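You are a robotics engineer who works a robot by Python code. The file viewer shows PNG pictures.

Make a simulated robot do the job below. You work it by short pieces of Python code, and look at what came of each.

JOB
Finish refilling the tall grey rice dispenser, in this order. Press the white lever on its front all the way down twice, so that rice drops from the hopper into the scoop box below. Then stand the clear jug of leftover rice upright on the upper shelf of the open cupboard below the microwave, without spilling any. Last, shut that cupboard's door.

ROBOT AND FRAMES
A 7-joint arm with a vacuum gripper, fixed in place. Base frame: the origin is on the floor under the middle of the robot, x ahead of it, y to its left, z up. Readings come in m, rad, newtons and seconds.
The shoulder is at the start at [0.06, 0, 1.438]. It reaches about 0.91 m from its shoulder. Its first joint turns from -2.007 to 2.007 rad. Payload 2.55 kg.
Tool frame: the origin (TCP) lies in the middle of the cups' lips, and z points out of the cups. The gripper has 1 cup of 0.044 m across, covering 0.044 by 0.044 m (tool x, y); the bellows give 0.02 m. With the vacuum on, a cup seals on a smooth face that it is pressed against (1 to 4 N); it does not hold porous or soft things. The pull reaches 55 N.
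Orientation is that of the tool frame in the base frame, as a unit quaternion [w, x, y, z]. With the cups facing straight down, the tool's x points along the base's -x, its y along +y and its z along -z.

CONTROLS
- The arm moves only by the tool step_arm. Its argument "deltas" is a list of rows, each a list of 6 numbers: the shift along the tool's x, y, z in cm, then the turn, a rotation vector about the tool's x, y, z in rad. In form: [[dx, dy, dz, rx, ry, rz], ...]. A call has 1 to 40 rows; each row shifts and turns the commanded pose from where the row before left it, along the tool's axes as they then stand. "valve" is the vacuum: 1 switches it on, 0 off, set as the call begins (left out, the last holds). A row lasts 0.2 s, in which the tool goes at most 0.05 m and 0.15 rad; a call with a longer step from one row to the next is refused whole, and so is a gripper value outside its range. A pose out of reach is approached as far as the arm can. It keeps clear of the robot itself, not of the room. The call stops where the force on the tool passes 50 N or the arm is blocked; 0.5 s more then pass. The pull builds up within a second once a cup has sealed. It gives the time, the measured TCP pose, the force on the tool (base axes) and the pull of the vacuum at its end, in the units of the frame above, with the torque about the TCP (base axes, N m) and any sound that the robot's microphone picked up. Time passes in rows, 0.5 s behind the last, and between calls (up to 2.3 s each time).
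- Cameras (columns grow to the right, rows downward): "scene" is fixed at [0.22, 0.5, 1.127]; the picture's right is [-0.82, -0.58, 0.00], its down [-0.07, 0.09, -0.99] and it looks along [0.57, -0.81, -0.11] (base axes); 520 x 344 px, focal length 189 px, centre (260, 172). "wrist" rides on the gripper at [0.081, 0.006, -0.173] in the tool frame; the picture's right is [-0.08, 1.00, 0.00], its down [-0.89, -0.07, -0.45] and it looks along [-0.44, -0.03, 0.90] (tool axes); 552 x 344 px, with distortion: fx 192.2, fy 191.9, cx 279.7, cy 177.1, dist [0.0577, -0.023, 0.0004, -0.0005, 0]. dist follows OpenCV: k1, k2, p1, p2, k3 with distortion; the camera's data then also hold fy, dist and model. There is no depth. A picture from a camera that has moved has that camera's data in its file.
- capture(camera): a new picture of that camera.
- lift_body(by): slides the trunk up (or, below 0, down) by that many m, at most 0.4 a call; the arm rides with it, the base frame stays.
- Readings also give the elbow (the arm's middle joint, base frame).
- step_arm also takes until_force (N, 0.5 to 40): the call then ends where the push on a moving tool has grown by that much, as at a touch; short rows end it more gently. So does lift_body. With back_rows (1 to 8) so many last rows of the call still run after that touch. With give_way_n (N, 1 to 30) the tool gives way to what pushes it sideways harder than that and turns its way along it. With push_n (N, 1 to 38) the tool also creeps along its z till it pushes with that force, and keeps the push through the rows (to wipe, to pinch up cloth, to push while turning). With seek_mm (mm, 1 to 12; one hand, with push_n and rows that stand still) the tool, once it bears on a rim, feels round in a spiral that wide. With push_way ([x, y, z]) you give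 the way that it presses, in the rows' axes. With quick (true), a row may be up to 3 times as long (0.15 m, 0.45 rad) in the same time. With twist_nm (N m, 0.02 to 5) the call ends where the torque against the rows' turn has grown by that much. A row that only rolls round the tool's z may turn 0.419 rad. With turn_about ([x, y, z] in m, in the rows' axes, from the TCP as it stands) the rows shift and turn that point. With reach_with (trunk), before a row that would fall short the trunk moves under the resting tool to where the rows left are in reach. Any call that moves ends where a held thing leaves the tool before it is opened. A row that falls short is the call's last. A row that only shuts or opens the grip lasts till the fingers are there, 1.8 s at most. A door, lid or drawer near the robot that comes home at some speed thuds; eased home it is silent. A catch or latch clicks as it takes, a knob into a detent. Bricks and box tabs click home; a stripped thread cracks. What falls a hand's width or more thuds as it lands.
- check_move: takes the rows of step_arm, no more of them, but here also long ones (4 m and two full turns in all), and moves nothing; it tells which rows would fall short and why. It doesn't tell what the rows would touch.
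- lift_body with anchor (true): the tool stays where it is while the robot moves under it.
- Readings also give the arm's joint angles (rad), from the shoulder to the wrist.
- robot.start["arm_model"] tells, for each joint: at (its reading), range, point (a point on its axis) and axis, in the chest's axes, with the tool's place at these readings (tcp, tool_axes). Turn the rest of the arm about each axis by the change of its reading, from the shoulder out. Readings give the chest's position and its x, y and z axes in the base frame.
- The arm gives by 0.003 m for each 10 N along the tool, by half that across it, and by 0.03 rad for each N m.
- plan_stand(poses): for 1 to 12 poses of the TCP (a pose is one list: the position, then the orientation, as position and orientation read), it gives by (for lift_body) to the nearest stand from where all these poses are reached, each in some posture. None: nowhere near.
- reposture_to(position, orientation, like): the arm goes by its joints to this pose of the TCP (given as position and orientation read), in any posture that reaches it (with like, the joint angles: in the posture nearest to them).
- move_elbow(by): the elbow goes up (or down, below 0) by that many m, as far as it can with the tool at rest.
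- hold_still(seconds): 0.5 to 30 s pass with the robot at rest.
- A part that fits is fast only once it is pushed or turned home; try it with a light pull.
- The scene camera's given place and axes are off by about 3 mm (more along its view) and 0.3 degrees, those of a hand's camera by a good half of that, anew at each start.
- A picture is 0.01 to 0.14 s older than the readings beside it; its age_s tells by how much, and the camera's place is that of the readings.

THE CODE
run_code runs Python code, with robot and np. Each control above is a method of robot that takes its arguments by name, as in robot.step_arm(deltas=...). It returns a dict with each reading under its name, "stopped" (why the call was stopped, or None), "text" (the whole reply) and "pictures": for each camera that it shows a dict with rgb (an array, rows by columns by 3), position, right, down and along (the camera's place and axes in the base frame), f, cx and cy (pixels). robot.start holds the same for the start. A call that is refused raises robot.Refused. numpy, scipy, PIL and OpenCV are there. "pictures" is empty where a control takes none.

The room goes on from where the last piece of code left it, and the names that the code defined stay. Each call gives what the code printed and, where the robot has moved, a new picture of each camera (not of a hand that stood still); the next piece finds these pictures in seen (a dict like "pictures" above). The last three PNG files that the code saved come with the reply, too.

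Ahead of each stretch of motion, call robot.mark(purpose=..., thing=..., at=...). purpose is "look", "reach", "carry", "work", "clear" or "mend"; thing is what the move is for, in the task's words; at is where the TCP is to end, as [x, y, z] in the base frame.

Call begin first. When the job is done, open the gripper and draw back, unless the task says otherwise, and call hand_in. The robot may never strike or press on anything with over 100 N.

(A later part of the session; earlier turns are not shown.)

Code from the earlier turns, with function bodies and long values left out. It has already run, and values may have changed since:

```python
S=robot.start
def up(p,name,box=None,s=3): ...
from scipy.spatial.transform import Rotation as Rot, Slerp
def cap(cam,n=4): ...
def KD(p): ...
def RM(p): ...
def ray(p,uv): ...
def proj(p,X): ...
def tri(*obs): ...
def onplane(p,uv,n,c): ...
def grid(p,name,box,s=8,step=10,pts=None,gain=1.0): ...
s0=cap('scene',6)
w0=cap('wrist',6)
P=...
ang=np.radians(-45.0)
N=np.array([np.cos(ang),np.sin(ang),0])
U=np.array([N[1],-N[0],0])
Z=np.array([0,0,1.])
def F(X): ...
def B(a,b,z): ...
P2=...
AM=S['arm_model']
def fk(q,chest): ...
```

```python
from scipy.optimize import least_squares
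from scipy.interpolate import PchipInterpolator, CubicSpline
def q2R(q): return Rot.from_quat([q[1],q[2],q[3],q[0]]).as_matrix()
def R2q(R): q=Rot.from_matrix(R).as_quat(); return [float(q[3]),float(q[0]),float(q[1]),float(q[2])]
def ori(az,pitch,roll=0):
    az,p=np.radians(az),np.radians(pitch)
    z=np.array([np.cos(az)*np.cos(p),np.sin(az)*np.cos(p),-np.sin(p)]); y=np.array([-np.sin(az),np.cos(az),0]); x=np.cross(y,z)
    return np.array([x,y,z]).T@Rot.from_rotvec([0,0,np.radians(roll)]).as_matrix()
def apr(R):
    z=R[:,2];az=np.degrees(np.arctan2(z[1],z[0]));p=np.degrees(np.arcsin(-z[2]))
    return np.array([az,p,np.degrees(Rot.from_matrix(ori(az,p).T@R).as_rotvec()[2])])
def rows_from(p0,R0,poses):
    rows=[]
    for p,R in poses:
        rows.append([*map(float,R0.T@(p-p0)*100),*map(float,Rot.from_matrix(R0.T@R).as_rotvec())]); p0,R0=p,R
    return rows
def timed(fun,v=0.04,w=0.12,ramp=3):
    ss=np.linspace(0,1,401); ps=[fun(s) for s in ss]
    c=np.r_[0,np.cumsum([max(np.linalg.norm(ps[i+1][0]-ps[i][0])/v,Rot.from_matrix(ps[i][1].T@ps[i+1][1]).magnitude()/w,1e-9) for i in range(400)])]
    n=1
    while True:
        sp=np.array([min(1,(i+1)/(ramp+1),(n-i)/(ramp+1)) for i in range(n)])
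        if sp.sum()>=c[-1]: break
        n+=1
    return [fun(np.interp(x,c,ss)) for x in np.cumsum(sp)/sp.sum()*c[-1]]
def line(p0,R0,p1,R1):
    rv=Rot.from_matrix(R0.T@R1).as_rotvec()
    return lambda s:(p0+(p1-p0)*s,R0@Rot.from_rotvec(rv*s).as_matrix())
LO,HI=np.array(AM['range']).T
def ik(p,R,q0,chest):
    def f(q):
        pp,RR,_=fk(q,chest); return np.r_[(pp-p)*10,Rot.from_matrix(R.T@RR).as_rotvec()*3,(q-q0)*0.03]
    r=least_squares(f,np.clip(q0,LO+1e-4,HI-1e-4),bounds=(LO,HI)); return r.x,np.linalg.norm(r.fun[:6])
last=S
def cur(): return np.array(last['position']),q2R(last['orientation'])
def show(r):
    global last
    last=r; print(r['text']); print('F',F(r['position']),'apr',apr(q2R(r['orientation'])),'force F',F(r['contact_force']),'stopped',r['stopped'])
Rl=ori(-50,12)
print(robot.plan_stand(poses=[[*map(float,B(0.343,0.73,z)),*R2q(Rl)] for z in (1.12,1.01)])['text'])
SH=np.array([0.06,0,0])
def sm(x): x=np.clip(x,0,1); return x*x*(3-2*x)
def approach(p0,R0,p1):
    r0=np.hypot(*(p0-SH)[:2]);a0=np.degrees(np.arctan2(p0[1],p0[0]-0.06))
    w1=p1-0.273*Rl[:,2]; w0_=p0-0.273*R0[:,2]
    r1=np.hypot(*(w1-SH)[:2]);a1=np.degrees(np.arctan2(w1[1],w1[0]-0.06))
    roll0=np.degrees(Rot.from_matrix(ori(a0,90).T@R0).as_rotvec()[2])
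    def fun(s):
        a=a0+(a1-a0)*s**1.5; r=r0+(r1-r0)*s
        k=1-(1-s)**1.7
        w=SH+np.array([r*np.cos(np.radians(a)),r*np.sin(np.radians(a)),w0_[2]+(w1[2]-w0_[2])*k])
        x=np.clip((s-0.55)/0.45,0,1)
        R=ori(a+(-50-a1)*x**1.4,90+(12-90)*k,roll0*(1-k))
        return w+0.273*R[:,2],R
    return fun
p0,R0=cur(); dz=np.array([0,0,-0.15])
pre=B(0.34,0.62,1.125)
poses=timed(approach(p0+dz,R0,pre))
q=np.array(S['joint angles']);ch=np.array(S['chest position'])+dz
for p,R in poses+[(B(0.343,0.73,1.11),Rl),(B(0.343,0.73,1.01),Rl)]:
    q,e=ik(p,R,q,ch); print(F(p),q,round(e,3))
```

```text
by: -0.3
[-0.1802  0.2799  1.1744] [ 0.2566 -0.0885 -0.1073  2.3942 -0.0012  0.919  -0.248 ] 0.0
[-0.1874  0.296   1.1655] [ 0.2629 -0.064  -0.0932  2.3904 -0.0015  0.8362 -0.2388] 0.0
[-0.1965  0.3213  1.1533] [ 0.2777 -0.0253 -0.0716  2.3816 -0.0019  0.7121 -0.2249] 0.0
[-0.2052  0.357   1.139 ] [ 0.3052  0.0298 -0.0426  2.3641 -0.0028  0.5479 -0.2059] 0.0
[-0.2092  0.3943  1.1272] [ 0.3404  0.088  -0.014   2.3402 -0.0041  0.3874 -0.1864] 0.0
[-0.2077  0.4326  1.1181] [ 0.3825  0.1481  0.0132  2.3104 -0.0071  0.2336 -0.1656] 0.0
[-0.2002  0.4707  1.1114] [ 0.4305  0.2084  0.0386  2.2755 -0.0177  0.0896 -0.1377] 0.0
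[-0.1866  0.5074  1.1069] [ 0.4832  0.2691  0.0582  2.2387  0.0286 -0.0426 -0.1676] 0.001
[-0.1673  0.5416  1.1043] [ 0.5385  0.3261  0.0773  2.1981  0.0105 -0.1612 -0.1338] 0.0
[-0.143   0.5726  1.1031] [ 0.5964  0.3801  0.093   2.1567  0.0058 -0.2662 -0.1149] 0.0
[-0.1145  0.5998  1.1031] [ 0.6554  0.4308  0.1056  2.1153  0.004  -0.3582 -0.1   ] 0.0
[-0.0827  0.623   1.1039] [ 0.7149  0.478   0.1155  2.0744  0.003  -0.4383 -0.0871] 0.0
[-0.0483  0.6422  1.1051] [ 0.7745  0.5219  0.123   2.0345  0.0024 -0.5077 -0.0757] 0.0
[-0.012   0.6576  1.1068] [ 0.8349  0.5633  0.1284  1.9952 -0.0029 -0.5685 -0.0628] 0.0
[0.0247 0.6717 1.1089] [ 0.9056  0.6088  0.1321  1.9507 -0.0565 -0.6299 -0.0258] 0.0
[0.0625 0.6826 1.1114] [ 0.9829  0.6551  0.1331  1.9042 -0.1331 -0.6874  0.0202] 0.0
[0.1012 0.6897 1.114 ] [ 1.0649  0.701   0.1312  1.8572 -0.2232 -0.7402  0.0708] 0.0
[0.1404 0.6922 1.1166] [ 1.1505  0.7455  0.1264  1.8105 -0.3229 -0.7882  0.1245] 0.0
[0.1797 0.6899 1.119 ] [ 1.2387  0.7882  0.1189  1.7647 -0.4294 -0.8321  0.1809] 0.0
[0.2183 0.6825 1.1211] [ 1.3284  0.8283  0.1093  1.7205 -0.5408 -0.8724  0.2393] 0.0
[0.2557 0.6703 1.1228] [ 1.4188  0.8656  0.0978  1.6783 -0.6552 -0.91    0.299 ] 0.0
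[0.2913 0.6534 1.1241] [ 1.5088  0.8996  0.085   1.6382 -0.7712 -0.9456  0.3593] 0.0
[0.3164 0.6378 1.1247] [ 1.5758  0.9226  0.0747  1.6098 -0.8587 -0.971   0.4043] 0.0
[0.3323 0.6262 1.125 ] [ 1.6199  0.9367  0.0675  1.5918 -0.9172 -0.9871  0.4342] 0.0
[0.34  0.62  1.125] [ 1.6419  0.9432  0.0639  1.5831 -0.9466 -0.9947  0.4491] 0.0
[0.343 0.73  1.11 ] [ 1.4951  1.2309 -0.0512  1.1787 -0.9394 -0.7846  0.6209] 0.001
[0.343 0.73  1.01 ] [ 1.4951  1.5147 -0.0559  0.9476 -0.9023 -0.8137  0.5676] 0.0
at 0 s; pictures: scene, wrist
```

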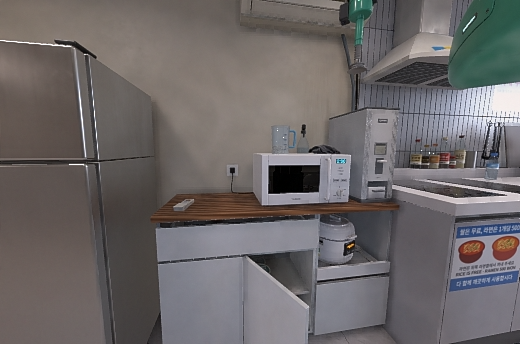

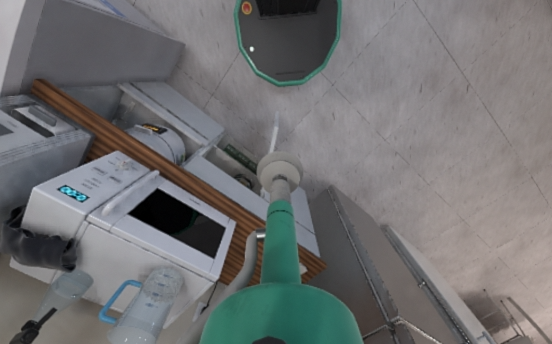

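```python
def approach(p0,R0,p1):
    az=lambda p:np.degrees(np.arctan2(p[1],p[0]-0.06))
    a0=az(p0); roll0=np.degrees(Rot.from_matrix(ori(a0,90).T@R0).as_rotvec()[2])
    c=B(-0.03,0.54,(p0[2]+p1[2])/2)
    def fun(s):
        p=(1-s)**2*p0+2*s*(1-s)*c+s*s*p1
        k=1-(1-s)**2.0
        w=sm((s-0.42)/0.58)
        a=az(p)*(1-w)+w*(-56)
        return p,ori(a,90+(12-90)*k,roll0*(1-k))
    return fun
Rl=ori(-56,12)
dz=np.array([0,0,-0.21]); pre=B(0.325,0.62,1.12)
poses=timed(approach(p0+dz,R0,pre))
q=np.array(S['joint angles']);ch=np.array(S['chest position'])+dz
ext=[(B(0.343,0.73,1.11),Rl),(B(0.343,0.73,1.00),Rl)]
for p,R in poses+ext:
    q,e=ik(p,R,q,ch); print(F(p),apr(R).round(1),q.round(2),round(e,3))
print(robot.check_move(deltas=rows_from(p0+dz,R0,poses+ext))['text'])
```

```text
[-0.1739  0.2765  1.1191] [-15.7  88.8 -14.4] [ 0.27 -0.11 -0.11  2.41 -0.    0.94 -0.25] 0.0
[-0.1691  0.285   1.1191] [-17.4  86.3 -14. ] [ 0.3  -0.13 -0.11  2.43 -0.    0.9  -0.24] 0.0
[-0.1615  0.2979  1.1191] [-20.   82.6 -13.3] [ 0.35 -0.16 -0.11  2.46 -0.    0.83 -0.23] 0.0
[-0.1504  0.3155  1.1192] [-23.4  77.6 -12.3] [ 0.41 -0.2  -0.11  2.5  -0.    0.73 -0.21] 0.0
[-0.1383  0.3335  1.1192] [-26.8  72.5 -11.4] [ 0.46 -0.23 -0.1   2.53 -0.    0.62 -0.19] 0.0
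[-0.125   0.3519  1.1192] [-30.1  67.4 -10.4] [ 0.52 -0.25 -0.07  2.57 -0.    0.51 -0.18] 0.0
[-0.1103  0.3707  1.1193] [-33.3  62.2  -9.5] [ 0.58 -0.3   0.    2.57 -0.01  0.38 -0.16] 0.0
[-0.0939  0.39    1.1193] [-36.6  57.   -8.5] [ 0.64 -0.31  0.07  2.57 -0.01  0.25 -0.14] 0.015
[-0.0757  0.4098  1.1194] [-39.8  51.8  -7.5] [ 0.69 -0.31  0.12  2.57 -0.02  0.1  -0.11] 0.021
[-0.0553  0.4302  1.1194] [-43.1  46.6  -6.5] [ 0.75 -0.31  0.18  2.57  0.03 -0.06 -0.14] 0.001
[-0.0321  0.4511  1.1194] [-46.4  41.4  -5.5] [ 0.81 -0.26  0.23  2.55  0.01 -0.23 -0.1 ] 0.0
[-0.0057  0.4726  1.1195] [-49.9  36.2  -4.6] [ 0.87 -0.2   0.29  2.52  0.01 -0.4  -0.08] 0.0
[0.0244 0.4946 1.1196] [-53.6  31.2  -3.6] [ 0.93 -0.12  0.34  2.46  0.01 -0.57 -0.07] 0.0
[0.0567 0.5155 1.1196] [-56.7  26.6  -2.8] [ 0.99 -0.04  0.39  2.39 -0.   -0.7  -0.05] 0.0
[0.0902 0.5347 1.1197] [-58.9  22.8  -2. ] [ 1.07  0.05  0.42  2.3  -0.05 -0.81 -0.02] 0.0
[0.1246 0.5522 1.1197] [-60.   19.5  -1.4] [ 1.15  0.13  0.44  2.22 -0.13 -0.88  0.02] 0.0
[0.1597 0.5679 1.1198] [-60.   16.9  -0.9] [ 1.24  0.22  0.44  2.12 -0.23 -0.92  0.07] 0.0
[0.1956 0.5821 1.1198] [-59.3  14.9  -0.5] [ 1.33  0.31  0.42  2.02 -0.36 -0.94  0.13] 0.0
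[0.232  0.5947 1.1199] [-58.2  13.5  -0.3] [ 1.41  0.4   0.4   1.91 -0.49 -0.95  0.2 ] 0.0
[0.2689 0.6058 1.1199] [-56.9  12.5  -0.1] [ 1.49  0.49  0.36  1.8  -0.61 -0.93  0.28] 0.0
[0.2969 0.6133 1.12  ] [-56.3  12.1  -0. ] [ 1.53  0.56  0.33  1.71 -0.7  -0.92  0.34] 0.0
[0.3156 0.6178 1.12  ] [-56.  12.  -0.] [ 1.56  0.61  0.3   1.65 -0.75 -0.9   0.39] 0.0
[0.325 0.62  1.12 ] [-56.  12.  -0.] [ 1.57  0.63  0.29  1.62 -0.78 -0.9   0.41] 0.0
[0.343 0.73  1.11 ] [-56.  12.  -0.] [ 1.45  0.96  0.14  1.22 -0.79 -0.68  0.56] 0.0
[0.343 0.73  1.   ] [-56.  12.  -0.] [ 1.45  1.22  0.17  1.05 -0.7  -0.76  0.44] 0.0
every row is in reach
at 0 s; pictures: scene, wrist
```

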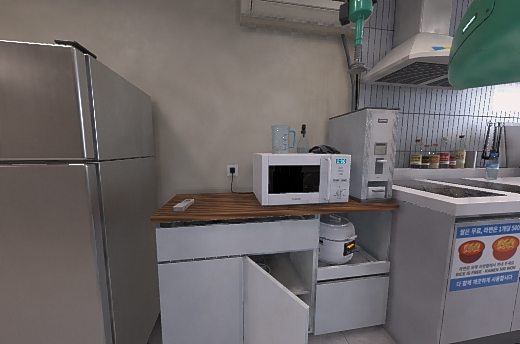

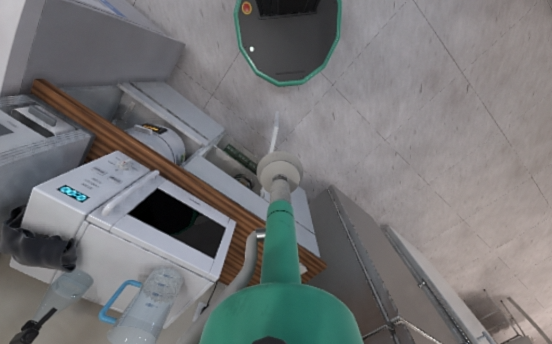

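```python
def approach(p0,R0,p1):
    az=lambda p:np.degrees(np.arctan2(p[1],p[0]-0.06))
    a0=az(p0); roll0=np.degrees(Rot.from_matrix(ori(a0,90).T@R0).as_rotvec()[2])
    c=B(-0.11,0.59,(p0[2]+p1[2])/2)
    def fun(s):
        p=(1-s)**2*p0+2*s*(1-s)*c+s*s*p1
        k=1-(1-s)**1.8
        w=sm((s-0.48)/0.52)
        a=az(p)*(1-w)+w*(-56)
        return p,ori(a,90+(12-90)*k,roll0*(1-k))
    return fun
poses=timed(approach(p0+dz,R0,pre))
q=np.array(S['joint angles']);emax=0
for p,R in poses:
    q,e=ik(p,R,q,ch); emax=max(emax,e); print(F(p),q.round(2))
assert emax<0.005
robot.mark(purpose='reach',thing='white lever of the rice dispenser',at=list(map(float,pre)))
show(robot.lift_body(by=-0.21))
w1=cap('wrist',3)
p0,R0=cur()
rows=rows_from(p0,R0,timed(approach(p0,R0,pre)))
t=robot.check_move(deltas=rows)['text'];print(t)
if 'every row' in t:
    show(robot.step_arm(deltas=rows,valve=0))
    w2=cap('wrist',3); s2=cap('scene',3)
    up(w1,'a.png');up(w2,'b.png')
```

```text
[-0.175   0.2779  1.1191] [ 0.27 -0.11 -0.11  2.4  -0.    0.94 -0.25]
[-0.1723  0.2894  1.1191] [ 0.3  -0.12 -0.11  2.41 -0.    0.89 -0.24]
[-0.1677  0.3068  1.1192] [ 0.34 -0.13 -0.11  2.43 -0.    0.82 -0.23]
[-0.1602  0.3302  1.1192] [ 0.39 -0.15 -0.1   2.45 -0.    0.71 -0.21]
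[-0.1512  0.3538  1.1192] [ 0.45 -0.16 -0.09  2.47 -0.    0.6  -0.19]
[-0.1403  0.3775  1.1193] [ 0.5  -0.16 -0.08  2.5  -0.    0.47 -0.17]
[-0.1274  0.4012  1.1193] [ 0.55 -0.16 -0.06  2.52 -0.01  0.34 -0.15]
[-0.1122  0.4248  1.1193] [ 0.6  -0.14 -0.03  2.53 -0.01  0.19 -0.13]
[-0.0944  0.4482  1.1194] [ 0.66 -0.12  0.    2.53 -0.04  0.04 -0.09]
[-0.0735  0.4714  1.1194] [ 0.71 -0.08  0.03  2.53  0.01 -0.13 -0.12]
[-0.049   0.4941  1.1195] [ 0.77 -0.03  0.07  2.52  0.01 -0.29 -0.1 ]
[-0.0204  0.5162  1.1195] [ 0.83  0.03  0.11  2.48  0.   -0.45 -0.08]
[0.0118 0.5368 1.1196] [ 0.89  0.11  0.15  2.44  0.02 -0.6  -0.07]
[0.0458 0.5548 1.1197] [ 0.95  0.18  0.18  2.38  0.01 -0.72 -0.05]
[0.0811 0.57   1.1197] [ 1.02  0.25  0.19  2.32 -0.03 -0.81 -0.02]
[0.1173 0.5829 1.1198] [ 1.11  0.32  0.2   2.25 -0.1  -0.87  0.01]
[0.1542 0.5936 1.1198] [ 1.2   0.39  0.2   2.18 -0.21 -0.91  0.06]
[0.1917 0.6023 1.1199] [ 1.3   0.46  0.19  2.09 -0.33 -0.93  0.12]
[0.2295 0.6092 1.1199] [ 1.39  0.54  0.17  2.   -0.46 -0.94  0.19]
[0.2676 0.6146 1.1199] [ 1.47  0.62  0.15  1.9  -0.59 -0.94  0.27]
[0.2963 0.6177 1.12  ] [ 1.53  0.67  0.12  1.82 -0.69 -0.93  0.33]
[0.3154 0.6193 1.12  ] [ 1.56  0.71  0.1   1.77 -0.74 -0.92  0.37]
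[0.325 0.62  1.12 ] [ 1.57  0.73  0.1   1.74 -0.77 -0.91  0.39]
clock: 3.2
position: [0.3189, -0.0686, 1.1195]
orientation: [0.0, 0.001, 1.0, -0.001]
contact_force: [-1.0, 0.8, -0.3]
moment: [0.0, 0.01, 0.04]
pull: 0.1
joint angles: [0.26, -0.094, -0.11, 2.389, -0.002, 0.956, -0.26]
elbow: [0.0503, 0.0028, 1.5446]
trunk travel left (down, up): [-0.78, 0.21]
chest position: [-0.0002, 0.0013, 1.227]
chest axes: [[1.0, 0.0, 0.0001], [0.0, 1.0, -0.0009], [-0.0001, 0.0009, 1.0]]
F [-0.177   0.274   1.1195] apr [-90.0573  89.8854 -89.9427] force F [ 0.1414 -1.2728 -0.3   ] stopped None
every row is in reach
clock: 8.9
position: [0.2116, -0.668, 1.1177]
orientation: [0.554, 0.366, 0.687, -0.295]
contact_force: [-0.2, 0.2, 0.2]
moment: [0.0, 0.02, 0.0]
pull: 0.0
joint angles: [1.566, 0.688, 0.176, 1.693, -0.768, -0.895, 0.403]
elbow: [0.0598, -0.2423, 1.4234]
joints allow a turn about the tool's z of: [2.618, -3.491]
trunk travel left (down, up): [-0.78, 0.21]
chest position: [-0.0004, 0.0007, 1.2251]
chest axes: [[1.0, 0.0, 0.0006], [0.0, 1.0, 0.0009], [-0.0006, -0.0009, 1.0]]
F [0.3227 0.622  1.1177] apr [-56.0814  12.2403   0.0116] force F [-0.     -0.2828  0.2   ] stopped None
at 9 s; pictures: scene, wrist, a.png, b.png
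```

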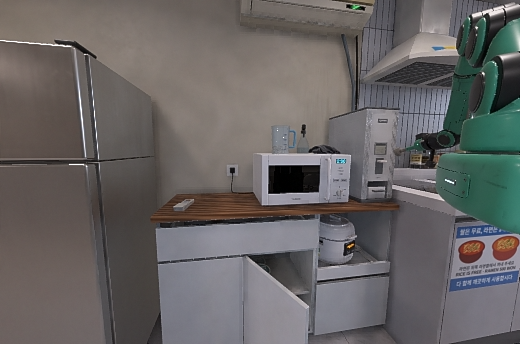

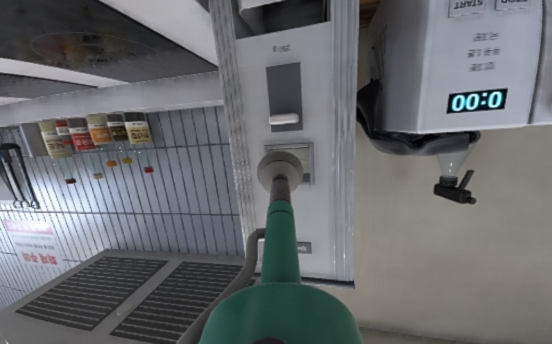

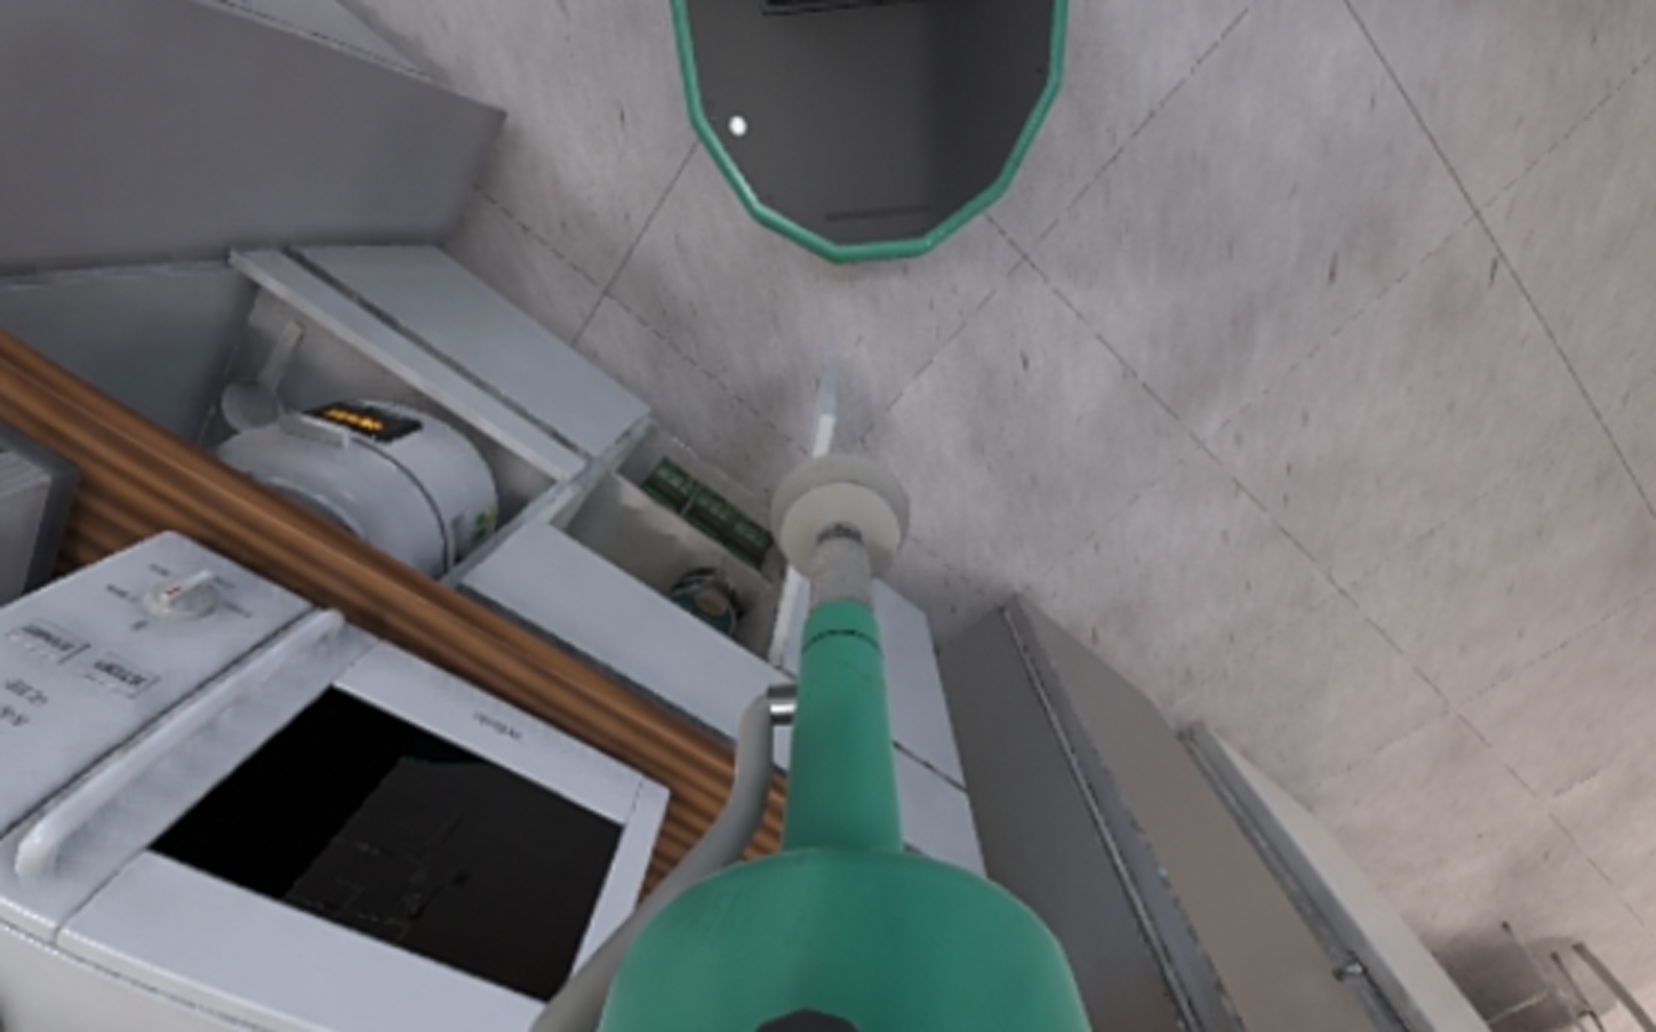

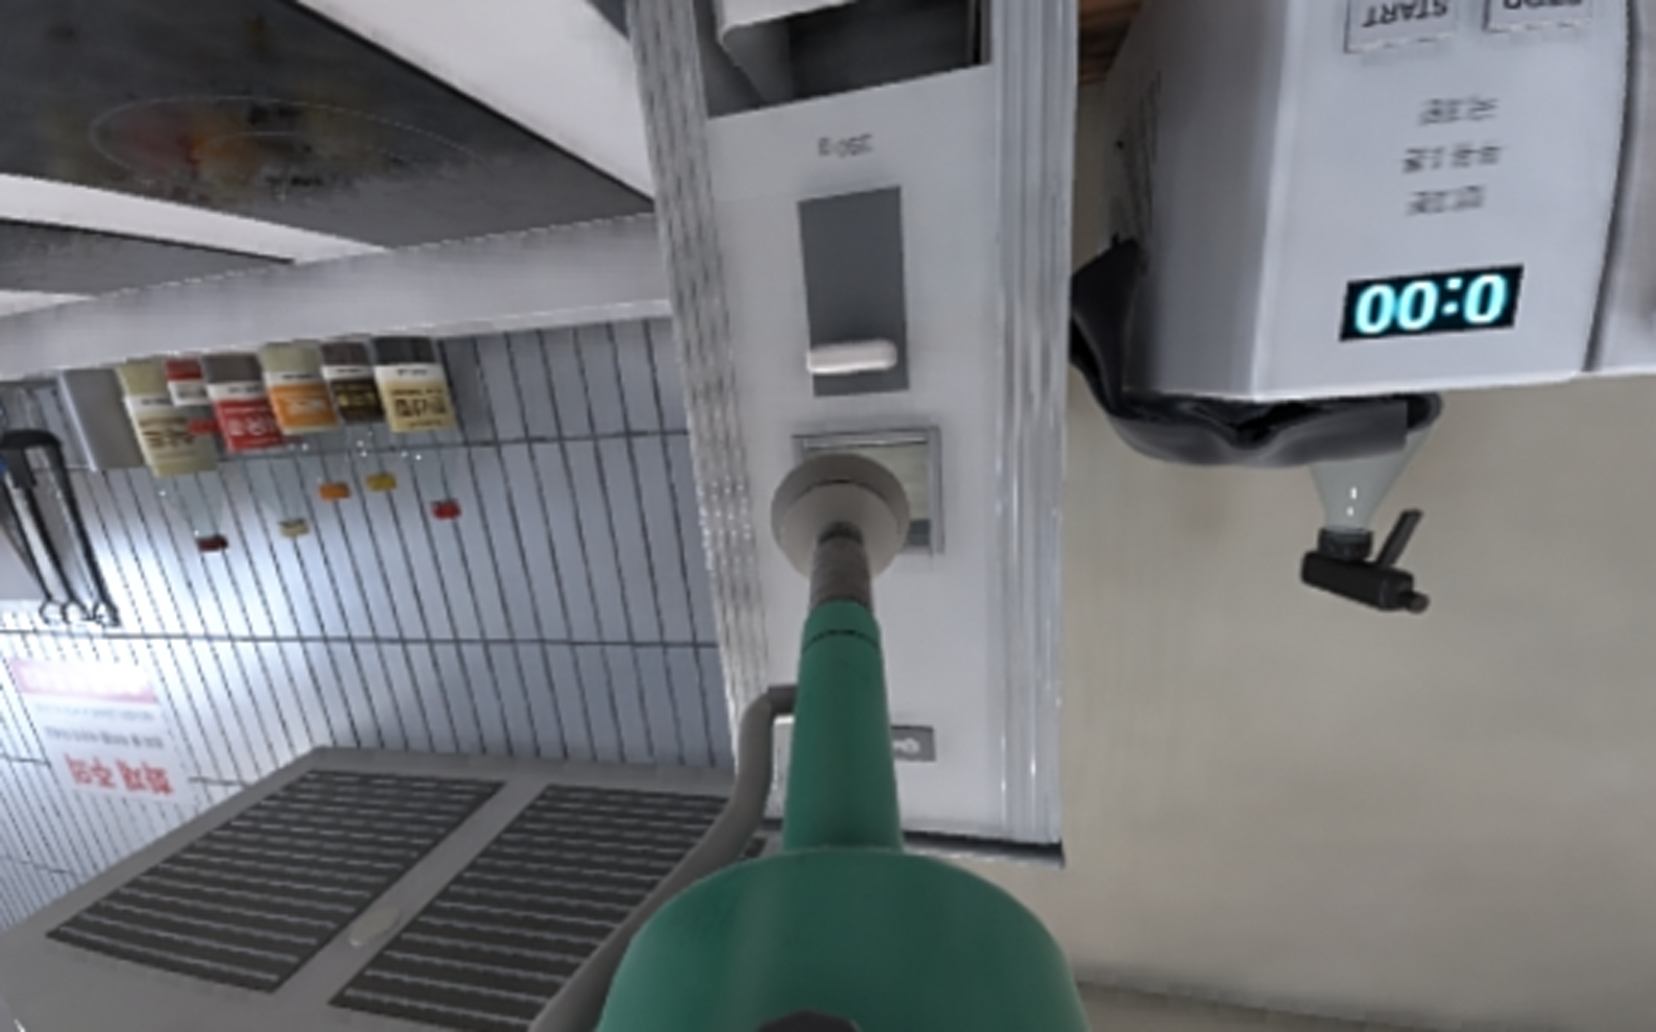

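```python
def T(k,*obs):
    X,e=tri(*obs); print(k,F(X),e); return X
T('slotBL',(s0,(375,174)),(w0,(14,132.5)),(w2,(901/3,186/3)))
T('slotBL ww',(w0,(14,132.5)),(w2,(901/3,186/3)))
T('openTL ww',(w0,(46.5,138)),(w2,(991/3,64/3)))
T('slotBR',(s0,(382.6,174)),(w2,(798/3,202/3)))
T('slotTL',(s0,(376,158)),(w2,(908/3,389/3)))
T('slotTR',(s0,(384,158.2)),(w2,(814/3,396/3)))
T('levFR',(s0,(387,161)),(w2,(807/3,362/3)))
T('mwTR ww',(w0,(103/3,563/3)),(w2,(1255/3,396/3)))
T('display ww',(w0,(220/3,581/3)),(w2,(1430/3,303/3)))
grid(w2,'a.png',(250,50,330,200),s=8,pts=[last['position']])
grid(w1,'b.png',(170,110,300,240),s=9,gain=1.5)
```

```text
slotBL [0.3126 0.7431 0.9932] [0.0026, 0.0033, 0.0038]
slotBL ww [0.3131 0.7479 0.9907] [0.0029, 0.0029]
openTL ww [0.272  0.7466 0.9507] [0.0025, 0.0025]
slotBR [0.3577 0.7346 0.993 ] [0.0008, 0.0008]
slotTL [0.3113 0.7389 1.0823] [0.0023, 0.0023]
slotTR [0.3586 0.7346 1.0816] [0.0018, 0.0018]
levFR [0.3533 0.707  1.0667] [0.0025, 0.0025]
mwTR ww [0.1576 0.7498 1.0978] [0.0022, 0.0022]
display ww [0.1002 0.7469 1.0657] [0.0031, 0.0031]
at 9 s; pictures: a.png, b.png
```

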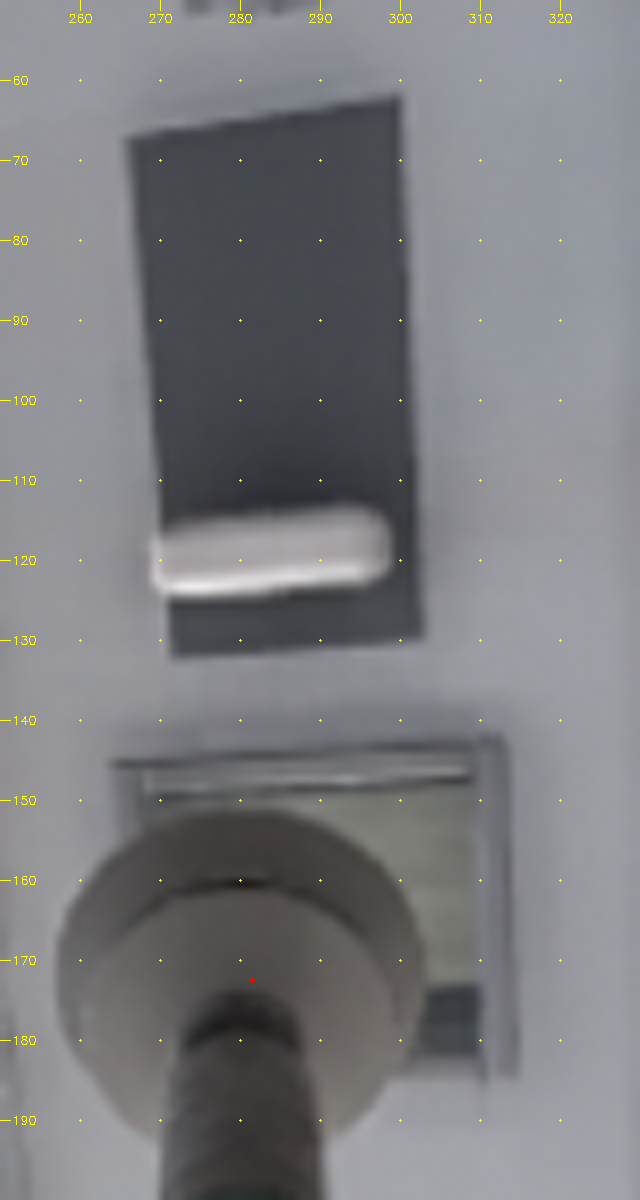

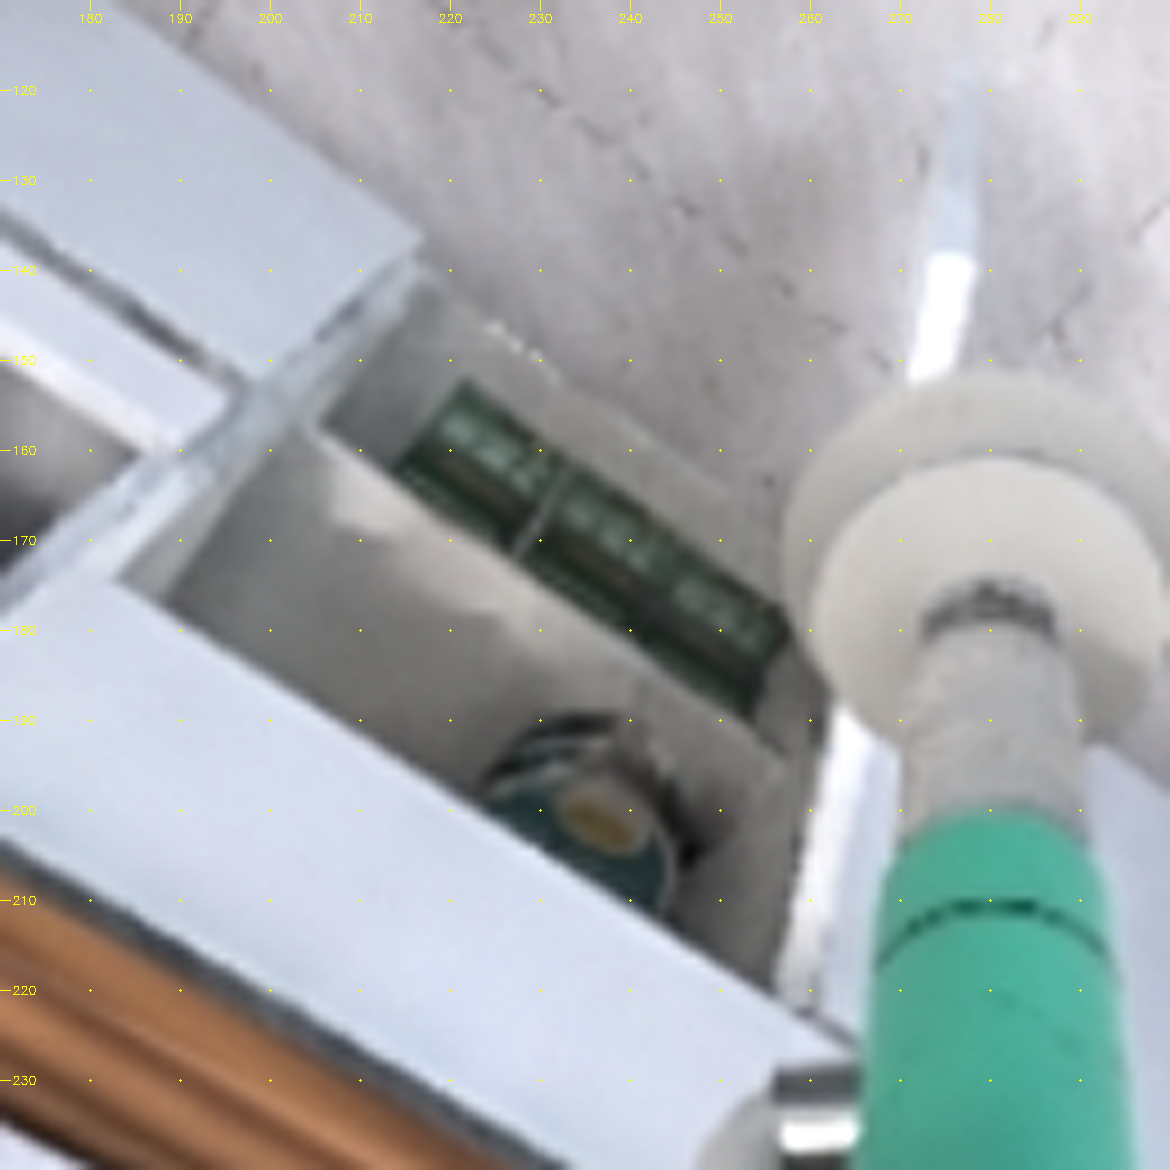

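```python
d3=lambda *a:np.array(a)/3
PICS={'s0':s0,'w0':w0,'w1':w1,'w2':w2}
OBS={
'slotBL':{'s0':(375,174),'w0':(14,132.5),'w2':(300.2,61.8)},
'slotBR':{'s0':(382.6,174),'w2':(265.6,67)},
'slotTL':{'s0':(376,158),'w2':(303,129.8)},
'slotTR':{'s0':(384,158.2),'w2':(271.3,132.3)},
'openTL':{'s0':(368,181.3),'w0':(46.5,138),'w2':d3(991,64)},
'display':{'s0':d3(1023,484),'w0':d3(220,581),'w2':d3(1430,303)},
'winBR':{'s0':d3(956,577),'w0':d3(473,563),'w1':d3(331,685)},
'winTR':{'s0':d3(959,496),'w0':d3(384,641),'w1':d3(148,848)},
'winBL':{'s0':d3(805,582),'w0':d3(677,683),'w1':d3(624,825)},
'winTL':{'s0':d3(805,496),'w0':d3(643,776),'w1':d3(549,1003)},
'mwBL':{'s0':d3(786,616),'w0':d3(708,665),'w1':d3(669,790)},
'mwBR':{'s0':d3(1045,605),'w0':d3(352,452),'w1':d3(172,530)},
'drawerBR':{'s0':(317.8,247.8),'w0':(198,155),'w1':(180,173)},
'lowBL':{'s0':(314.3,334.7),'w0':(224.7,129.5),'w1':(217,136.7)},
'lowBR':{'s0':d3(1155,973),'w0':d3(497,246),'w1':d3(438,246)},
'shelfFR':{'s0':(309.3,290.7),'w0':(213.3,145.5),'w1':(204,157.5)},
'doortip':{'s0':(307.8,308),'w0':(276.3,127),'w1':(275.8,138.5)},
'ctrR':{'s0':(399.5,204.6),'w0':(34.5,79)},
'mark1':{'s0':(285.3,134.6),'w0':(149.5,305)},'mark2':{'s0':(285,139.7),'w0':(155.3,294.5)},'mark3':{'s0':(285,144.5),'w0':(161,285)},
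'levFR':{'s0':(387,161),'w2':(269,120.5)},
'150g':{'s0':(378.5,177.4),'w0':(12.5,124.3),'w2':d3(845,145)},
'bottlecap':{'s0':(303,132),'w0':(30,326),'w2':d3(1344,546)},
}
def adj(p,x):
    q=dict(p);R=RM(p);q['position']=np.array(p['position'])+R@x[:3];R=R@Rot.from_rotvec(x[3:]).as_matrix()
    q['right'],q['down'],q['along']=R.T;return q
def bundle():
    names=list(OBS); wn=[k for k in PICS if k[0]=='w']
    X0=np.array([tri(*[(PICS[c],uv) for c,uv in OBS[k].items()])[0] for k in names])
    n0=12+6*len(wn)
    def cams(x):
        C={'s0':adj(s0,x[:6])}
        for i,k in enumerate(wn): C[k]=adj(PICS[k],x[6:12]+x[12+6*i:18+6*i])
        return C
    def f(x):
        C=cams(x);X=x[n0:].reshape(-1,3);r=[]
        for i,k in enumerate(names):
            for c,uv in OBS[k].items(): r+=list((proj(C[c],X[i])[0]-uv)/0.5)
        r+=list((proj(C['s0'],np.array(S['position']))[0]-(357.2,70.5))/0.7)
        r+=list((proj(C['w2'],np.array([0.2116,-0.668,1.1177]))[0]-(280,172.5))/[0.7,2])
        r+=list(x[:6]/[.003,.003,.005,.005,.005,.005])+list(x[6:12]/[.002,.002,.003,.003,.003,.003])+list(x[12:n0]/([.0007]*3+[.002]*3)[:6].__mul__(len(wn)))
        return np.array(r)
    r=least_squares(f,np.r_[np.zeros(n0),X0.ravel()],loss='soft_l1',x_scale=0.01)
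    print('cost',r.cost,len(r.fun),r.x[:6],r.x[6:12])
    return r.x[:6],r.x[6:12],cams(r.x),dict(zip(names,r.x[n0:].reshape(-1,3)))
xs,xw,C,XX=bundle()
for k,v in XX.items(): print(k,F(v))
```

```text
cost 18.381814262628303 162 [ 0.0005  0.001   0.0055 -0.0023 -0.0023 -0.0023] [ 0.0015  0.0006  0.0033 -0.0009  0.0004 -0.    ]
slotBL [0.3104 0.7471 0.9911]
slotBR [0.3598 0.7454 0.9912]
slotTL [0.3103 0.7459 1.0819]
slotTR [0.3593 0.7435 1.0819]
openTL [0.2699 0.7476 0.951 ]
display [0.0985 0.7483 1.0652]
winBR [-0.0228  0.7499  0.8973]
winTR [-0.024   0.7468  1.0469]
winBL [-0.3043  0.7488  0.8974]
winTL [-0.3019  0.7538  1.0438]
mwBL [-0.3375  0.7464  0.8401]
mwBR [0.1567 0.7516 0.8351]
drawerBR [-0.039   0.718   0.5968]
lowBL [-0.0308  0.7216  0.0606]
lowBR [0.4297 0.7129 0.0596]
shelfFR [-0.0541  0.761   0.3103]
doortip [-0.2419  0.3697  0.5791]
ctrR [0.4399 0.6976 0.8216]
mark1 [-0.2069  0.7878  1.2068]
mark2 [-0.2067  0.791   1.18  ]
mark3 [-0.2068  0.7904  1.155 ]
levFR [0.354  0.716  1.0655]
150g [0.3349 0.746  0.9717]
bottlecap [-0.0174  0.9919  1.241 ]
at 9 s; pictures: none, as the robot has not moved
```

```python
def go(p1,R1=None,v=0.04,w=0.12,ramp=3,tail=0,**kw):
    p0,R0=cur(); R1=R0 if R1 is None else R1
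    rows=rows_from(p0,R0,timed(line(p0,R0,np.array(p1),R1),v,w,ramp))+[[0.]*6]*tail
    r=robot.step_arm(deltas=rows,**kw); show(r); return r
def mark(pu,th,at): robot.mark(purpose=pu,thing=th,at=[round(float(x),4) for x in at])
tg=B(0.334,0.722,1.106)
mark('reach','white lever of the rice dispenser',tg)
go(tg,Rl,v=0.025)
w3=cap('wrist',3)
grid(w3,'a.png',(220,0,350,200),s=6,pts=[XX[k] for k in('slotBL','slotBR','slotTL','slotTR','levFR')])
print(proj(adj(w3,xw),[XX[k] for k in('slotBL','slotBR','slotTL','slotTR','levFR')]))
```

```text
clock: 11.5
position: [0.2732, -0.7467, 1.1058]
orientation: [0.557, 0.365, 0.685, -0.295]
contact_force: [-0.1, 0.9, -0.3]
moment: [0.01, -0.03, 0.02]
pull: 0.0
joint angles: [1.45, 0.953, 0.082, 1.332, -0.749, -0.717, 0.51]
elbow: [0.0968, -0.2801, 1.3626]
joints allow a turn about the tool's z of: [2.443, -3.491]
trunk travel left (down, up): [-0.776, 0.214]
chest position: [-0.0001, 0.0002, 1.2251]
chest axes: [[1.0, 0.0, 0.0003], [0.0, 1.0, 0.0013], [-0.0003, -0.0013, 1.0]]
F [0.3348 0.7212 1.1058] apr [-55.9575  11.8431   0.1441] force F [-0.5657 -0.7071 -0.3   ] stopped None
[[301.1469  41.2202]
 [249.1553  49.9081]
 [305.3042 143.1284]
 [259.5659 146.1245]
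 [253.9529 131.1442]]
at 12 s; pictures: scene, wrist, a.png
```

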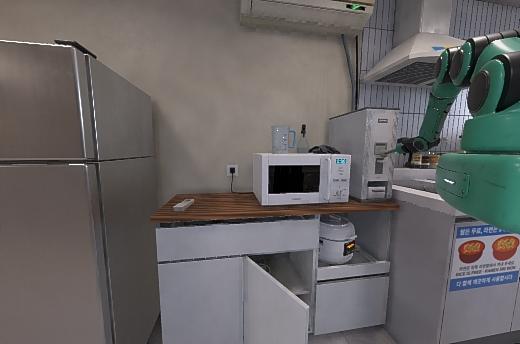

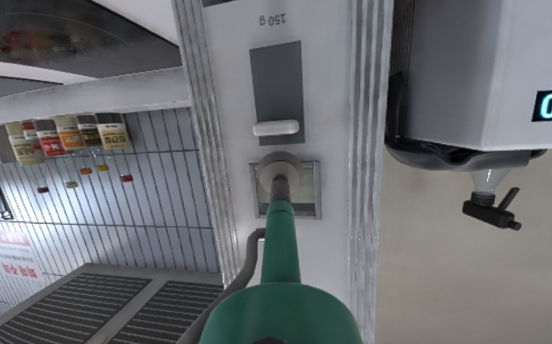

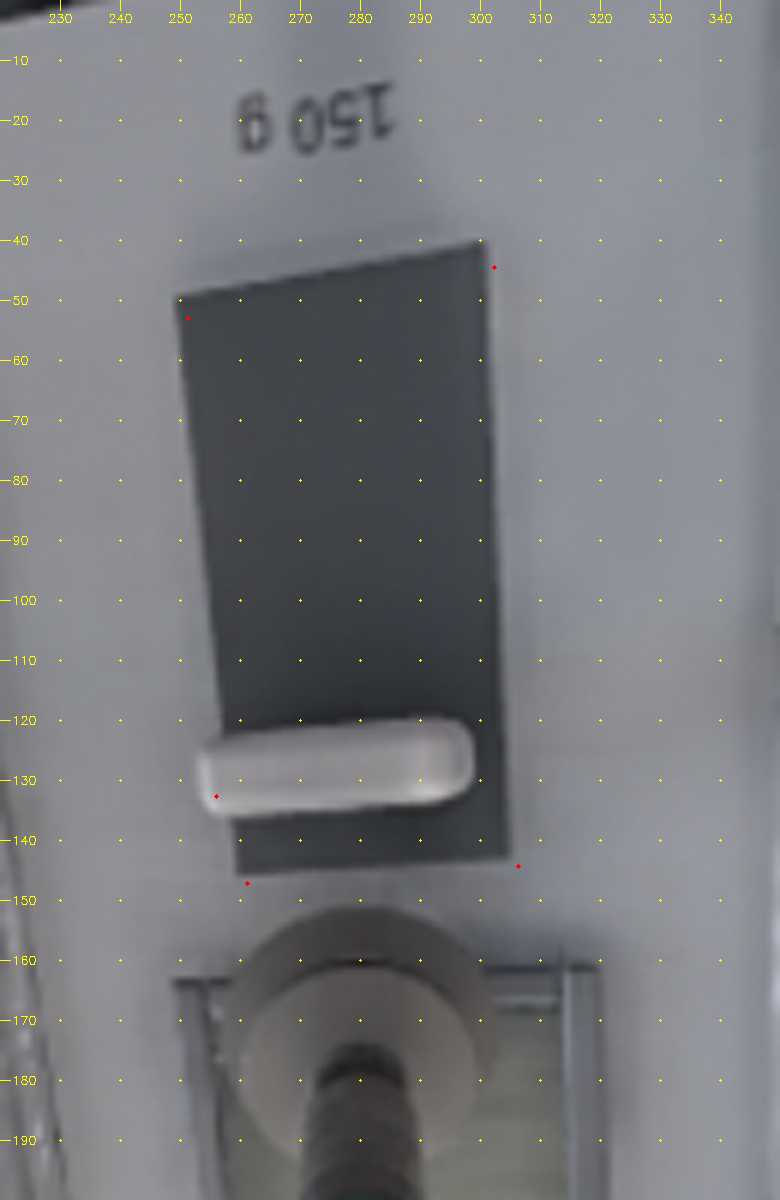

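```python
def poly(pts,steps,R=None):
    p0,R0=cur(); R=R0 if R is None else R; ps=[]; a=p0
    for p,st in zip(pts,steps):
        n=max(1,int(np.ceil(np.linalg.norm(p-a)/st-1e-6)))
        ps+=[a+(p-a)*(i+1)/n for i in range(n)]; a=p
    f=line(p0,R0,p0,R)
    return rows_from(p0,R0,[(p,f((i+1)/len(ps))[1]) for i,p in enumerate(ps)])
mark('work','white lever of the rice dispenser',B(0.335,0.731,1.03))
show(robot.step_arm(deltas=poly([B(0.335,0.731,1.096),B(0.335,0.731,1.05)],[0.005,0.004]),until_force=22))
w4=cap('wrist',2); up(w4,'a.png',(180,0,380,240),4)
```

```text
clock: 14.9
position: [0.2777, -0.7551, 1.0546]
orientation: [0.559, 0.364, 0.684, -0.296]
contact_force: [-0.3, -0.4, 6.3]
moment: [0.08, 0.03, -0.02]
pull: 0.0
joint angles: [1.442, 1.098, 0.096, 1.215, -0.705, -0.747, 0.459]
elbow: [0.0974, -0.2966, 1.3216]
joints allow a turn about the tool's z of: [2.443, -3.491]
trunk travel left (down, up): [-0.776, 0.214]
chest position: [-0.0004, 0.0011, 1.2252]
chest axes: [[1.0, 0.0, 0.0006], [0.0, 1.0, 0.0006], [-0.0006, -0.0006, 1.0]]
F [0.3376 0.7303 1.0546] apr [-55.9223  11.5466   0.1183] force F [0.495  0.0707 6.3   ] stopped None
at 15 s; pictures: scene, wrist, a.png
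```

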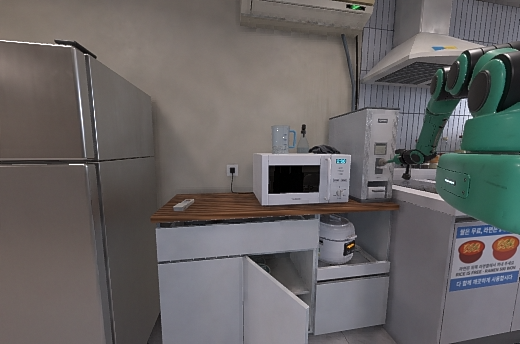

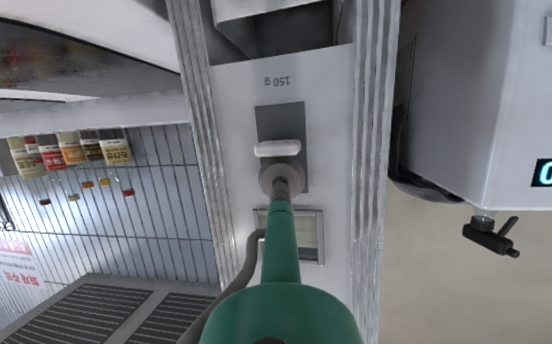

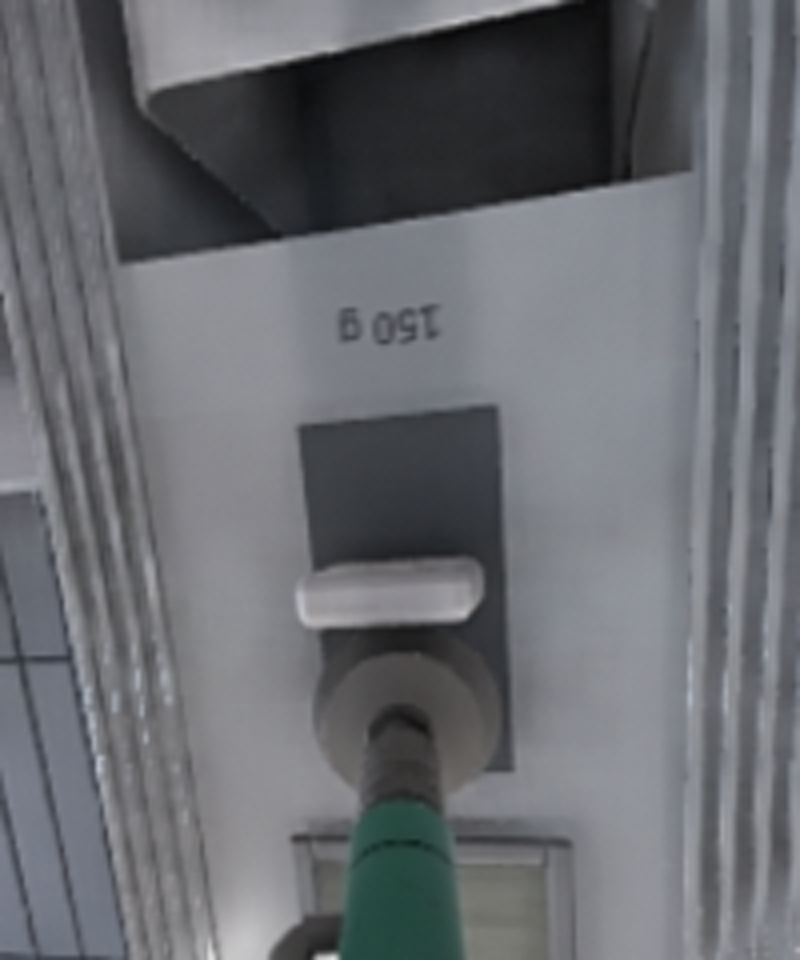

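```python
show(robot.step_arm(deltas=poly([B(0.336,0.731,1.012)],[0.002]),until_force=8))
w4=cap('wrist',2); up(w4,'a.png',(180,0,380,240),4)
```

```text
clock: 18.5
position: [0.281, -0.7571, 1.0435]
orientation: [0.564, 0.359, 0.679, -0.302]
contact_force: [0.6, 2.1, 8.1]
moment: [0.13, 0.07, -0.02]
pull: 0.0
joint angles: [1.438, 1.141, 0.103, 1.173, -0.684, -0.77, 0.435]
elbow: [0.0995, -0.2985, 1.3058]
joints allow a turn about the tool's z of: [2.443, -3.491]
trunk travel left (down, up): [-0.776, 0.214]
chest position: [-0.0005, -0.0001, 1.2247]
chest axes: [[1.0, 0.0, 0.0007], [0.0, 1.0, 0.0002], [-0.0007, -0.0002, 1.0]]
heard: thud
stopped in row 15: the force on the tool changed by as much as was asked; the commanded pose now lies on the row's line, as far along as the tool got
F [0.3367 0.734  1.0435] apr [-56.0336  10.4142  -0.3011] force F [-1.9092 -1.0607  8.1   ] stopped stopped in row 15: the force on the tool changed by as much as was asked; the commanded pose now lies on the row's line, as far along as the tool got
at 18 s; pictures: scene, wrist, a.png
```

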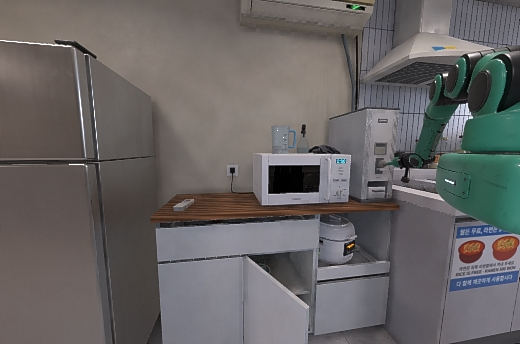

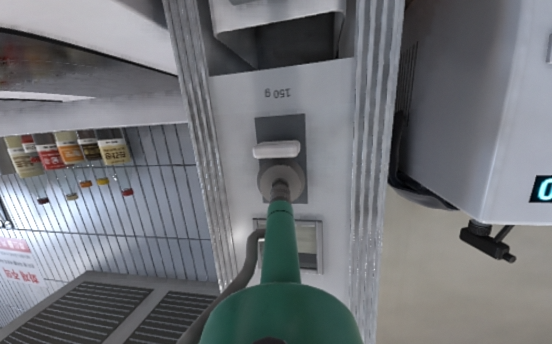

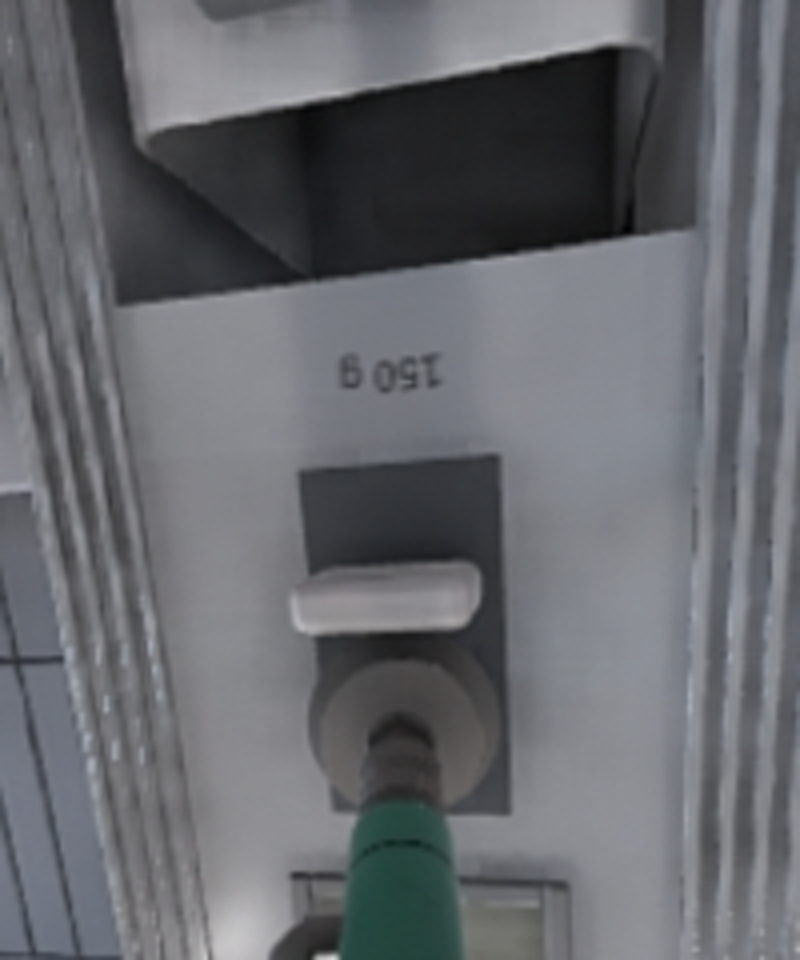

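```python
print('lever now',F(onplane(adj(w4,xw),(180+292/4,612/4),N,0.716)))
mark('work','white lever of the rice dispenser',B(0.335,0.73,1.101))
go(B(0.335,0.73,1.101),Rl,v=0.012,ramp=1)
w5=cap('wrist',2); up(w5,'a.png',(180,0,380,240),4)
grid(w4,'b.png',(200,0,360,90),s=7,gain=3.5)
```

```text
lever now [0.3533 0.716  1.0197]
clock: 20.1
position: [0.2771, -0.7523, 1.0949]
orientation: [0.555, 0.364, 0.689, -0.292]
contact_force: [-0.6, -0.1, 0.2]
moment: [-0.02, 0.01, -0.02]
pull: 0.0
joint angles: [1.442, 0.993, 0.091, 1.274, -0.756, -0.698, 0.518]
elbow: [0.0986, -0.2862, 1.3538]
joints allow a turn about the tool's z of: [2.443, -4.014]
trunk travel left (down, up): [-0.776, 0.214]
chest position: [-0.0005, -0.0007, 1.2244]
chest axes: [[1.0, 0.0, 0.0003], [0.0, 1.0, 0.0014], [-0.0003, -0.0014, 1.0]]
F [0.336  0.7279 1.0949] apr [-55.5976  12.3463   0.0975] force F [ 0.495  -0.3536  0.2   ] stopped None
at 20 s; pictures: scene, wrist, a.png, b.png
```

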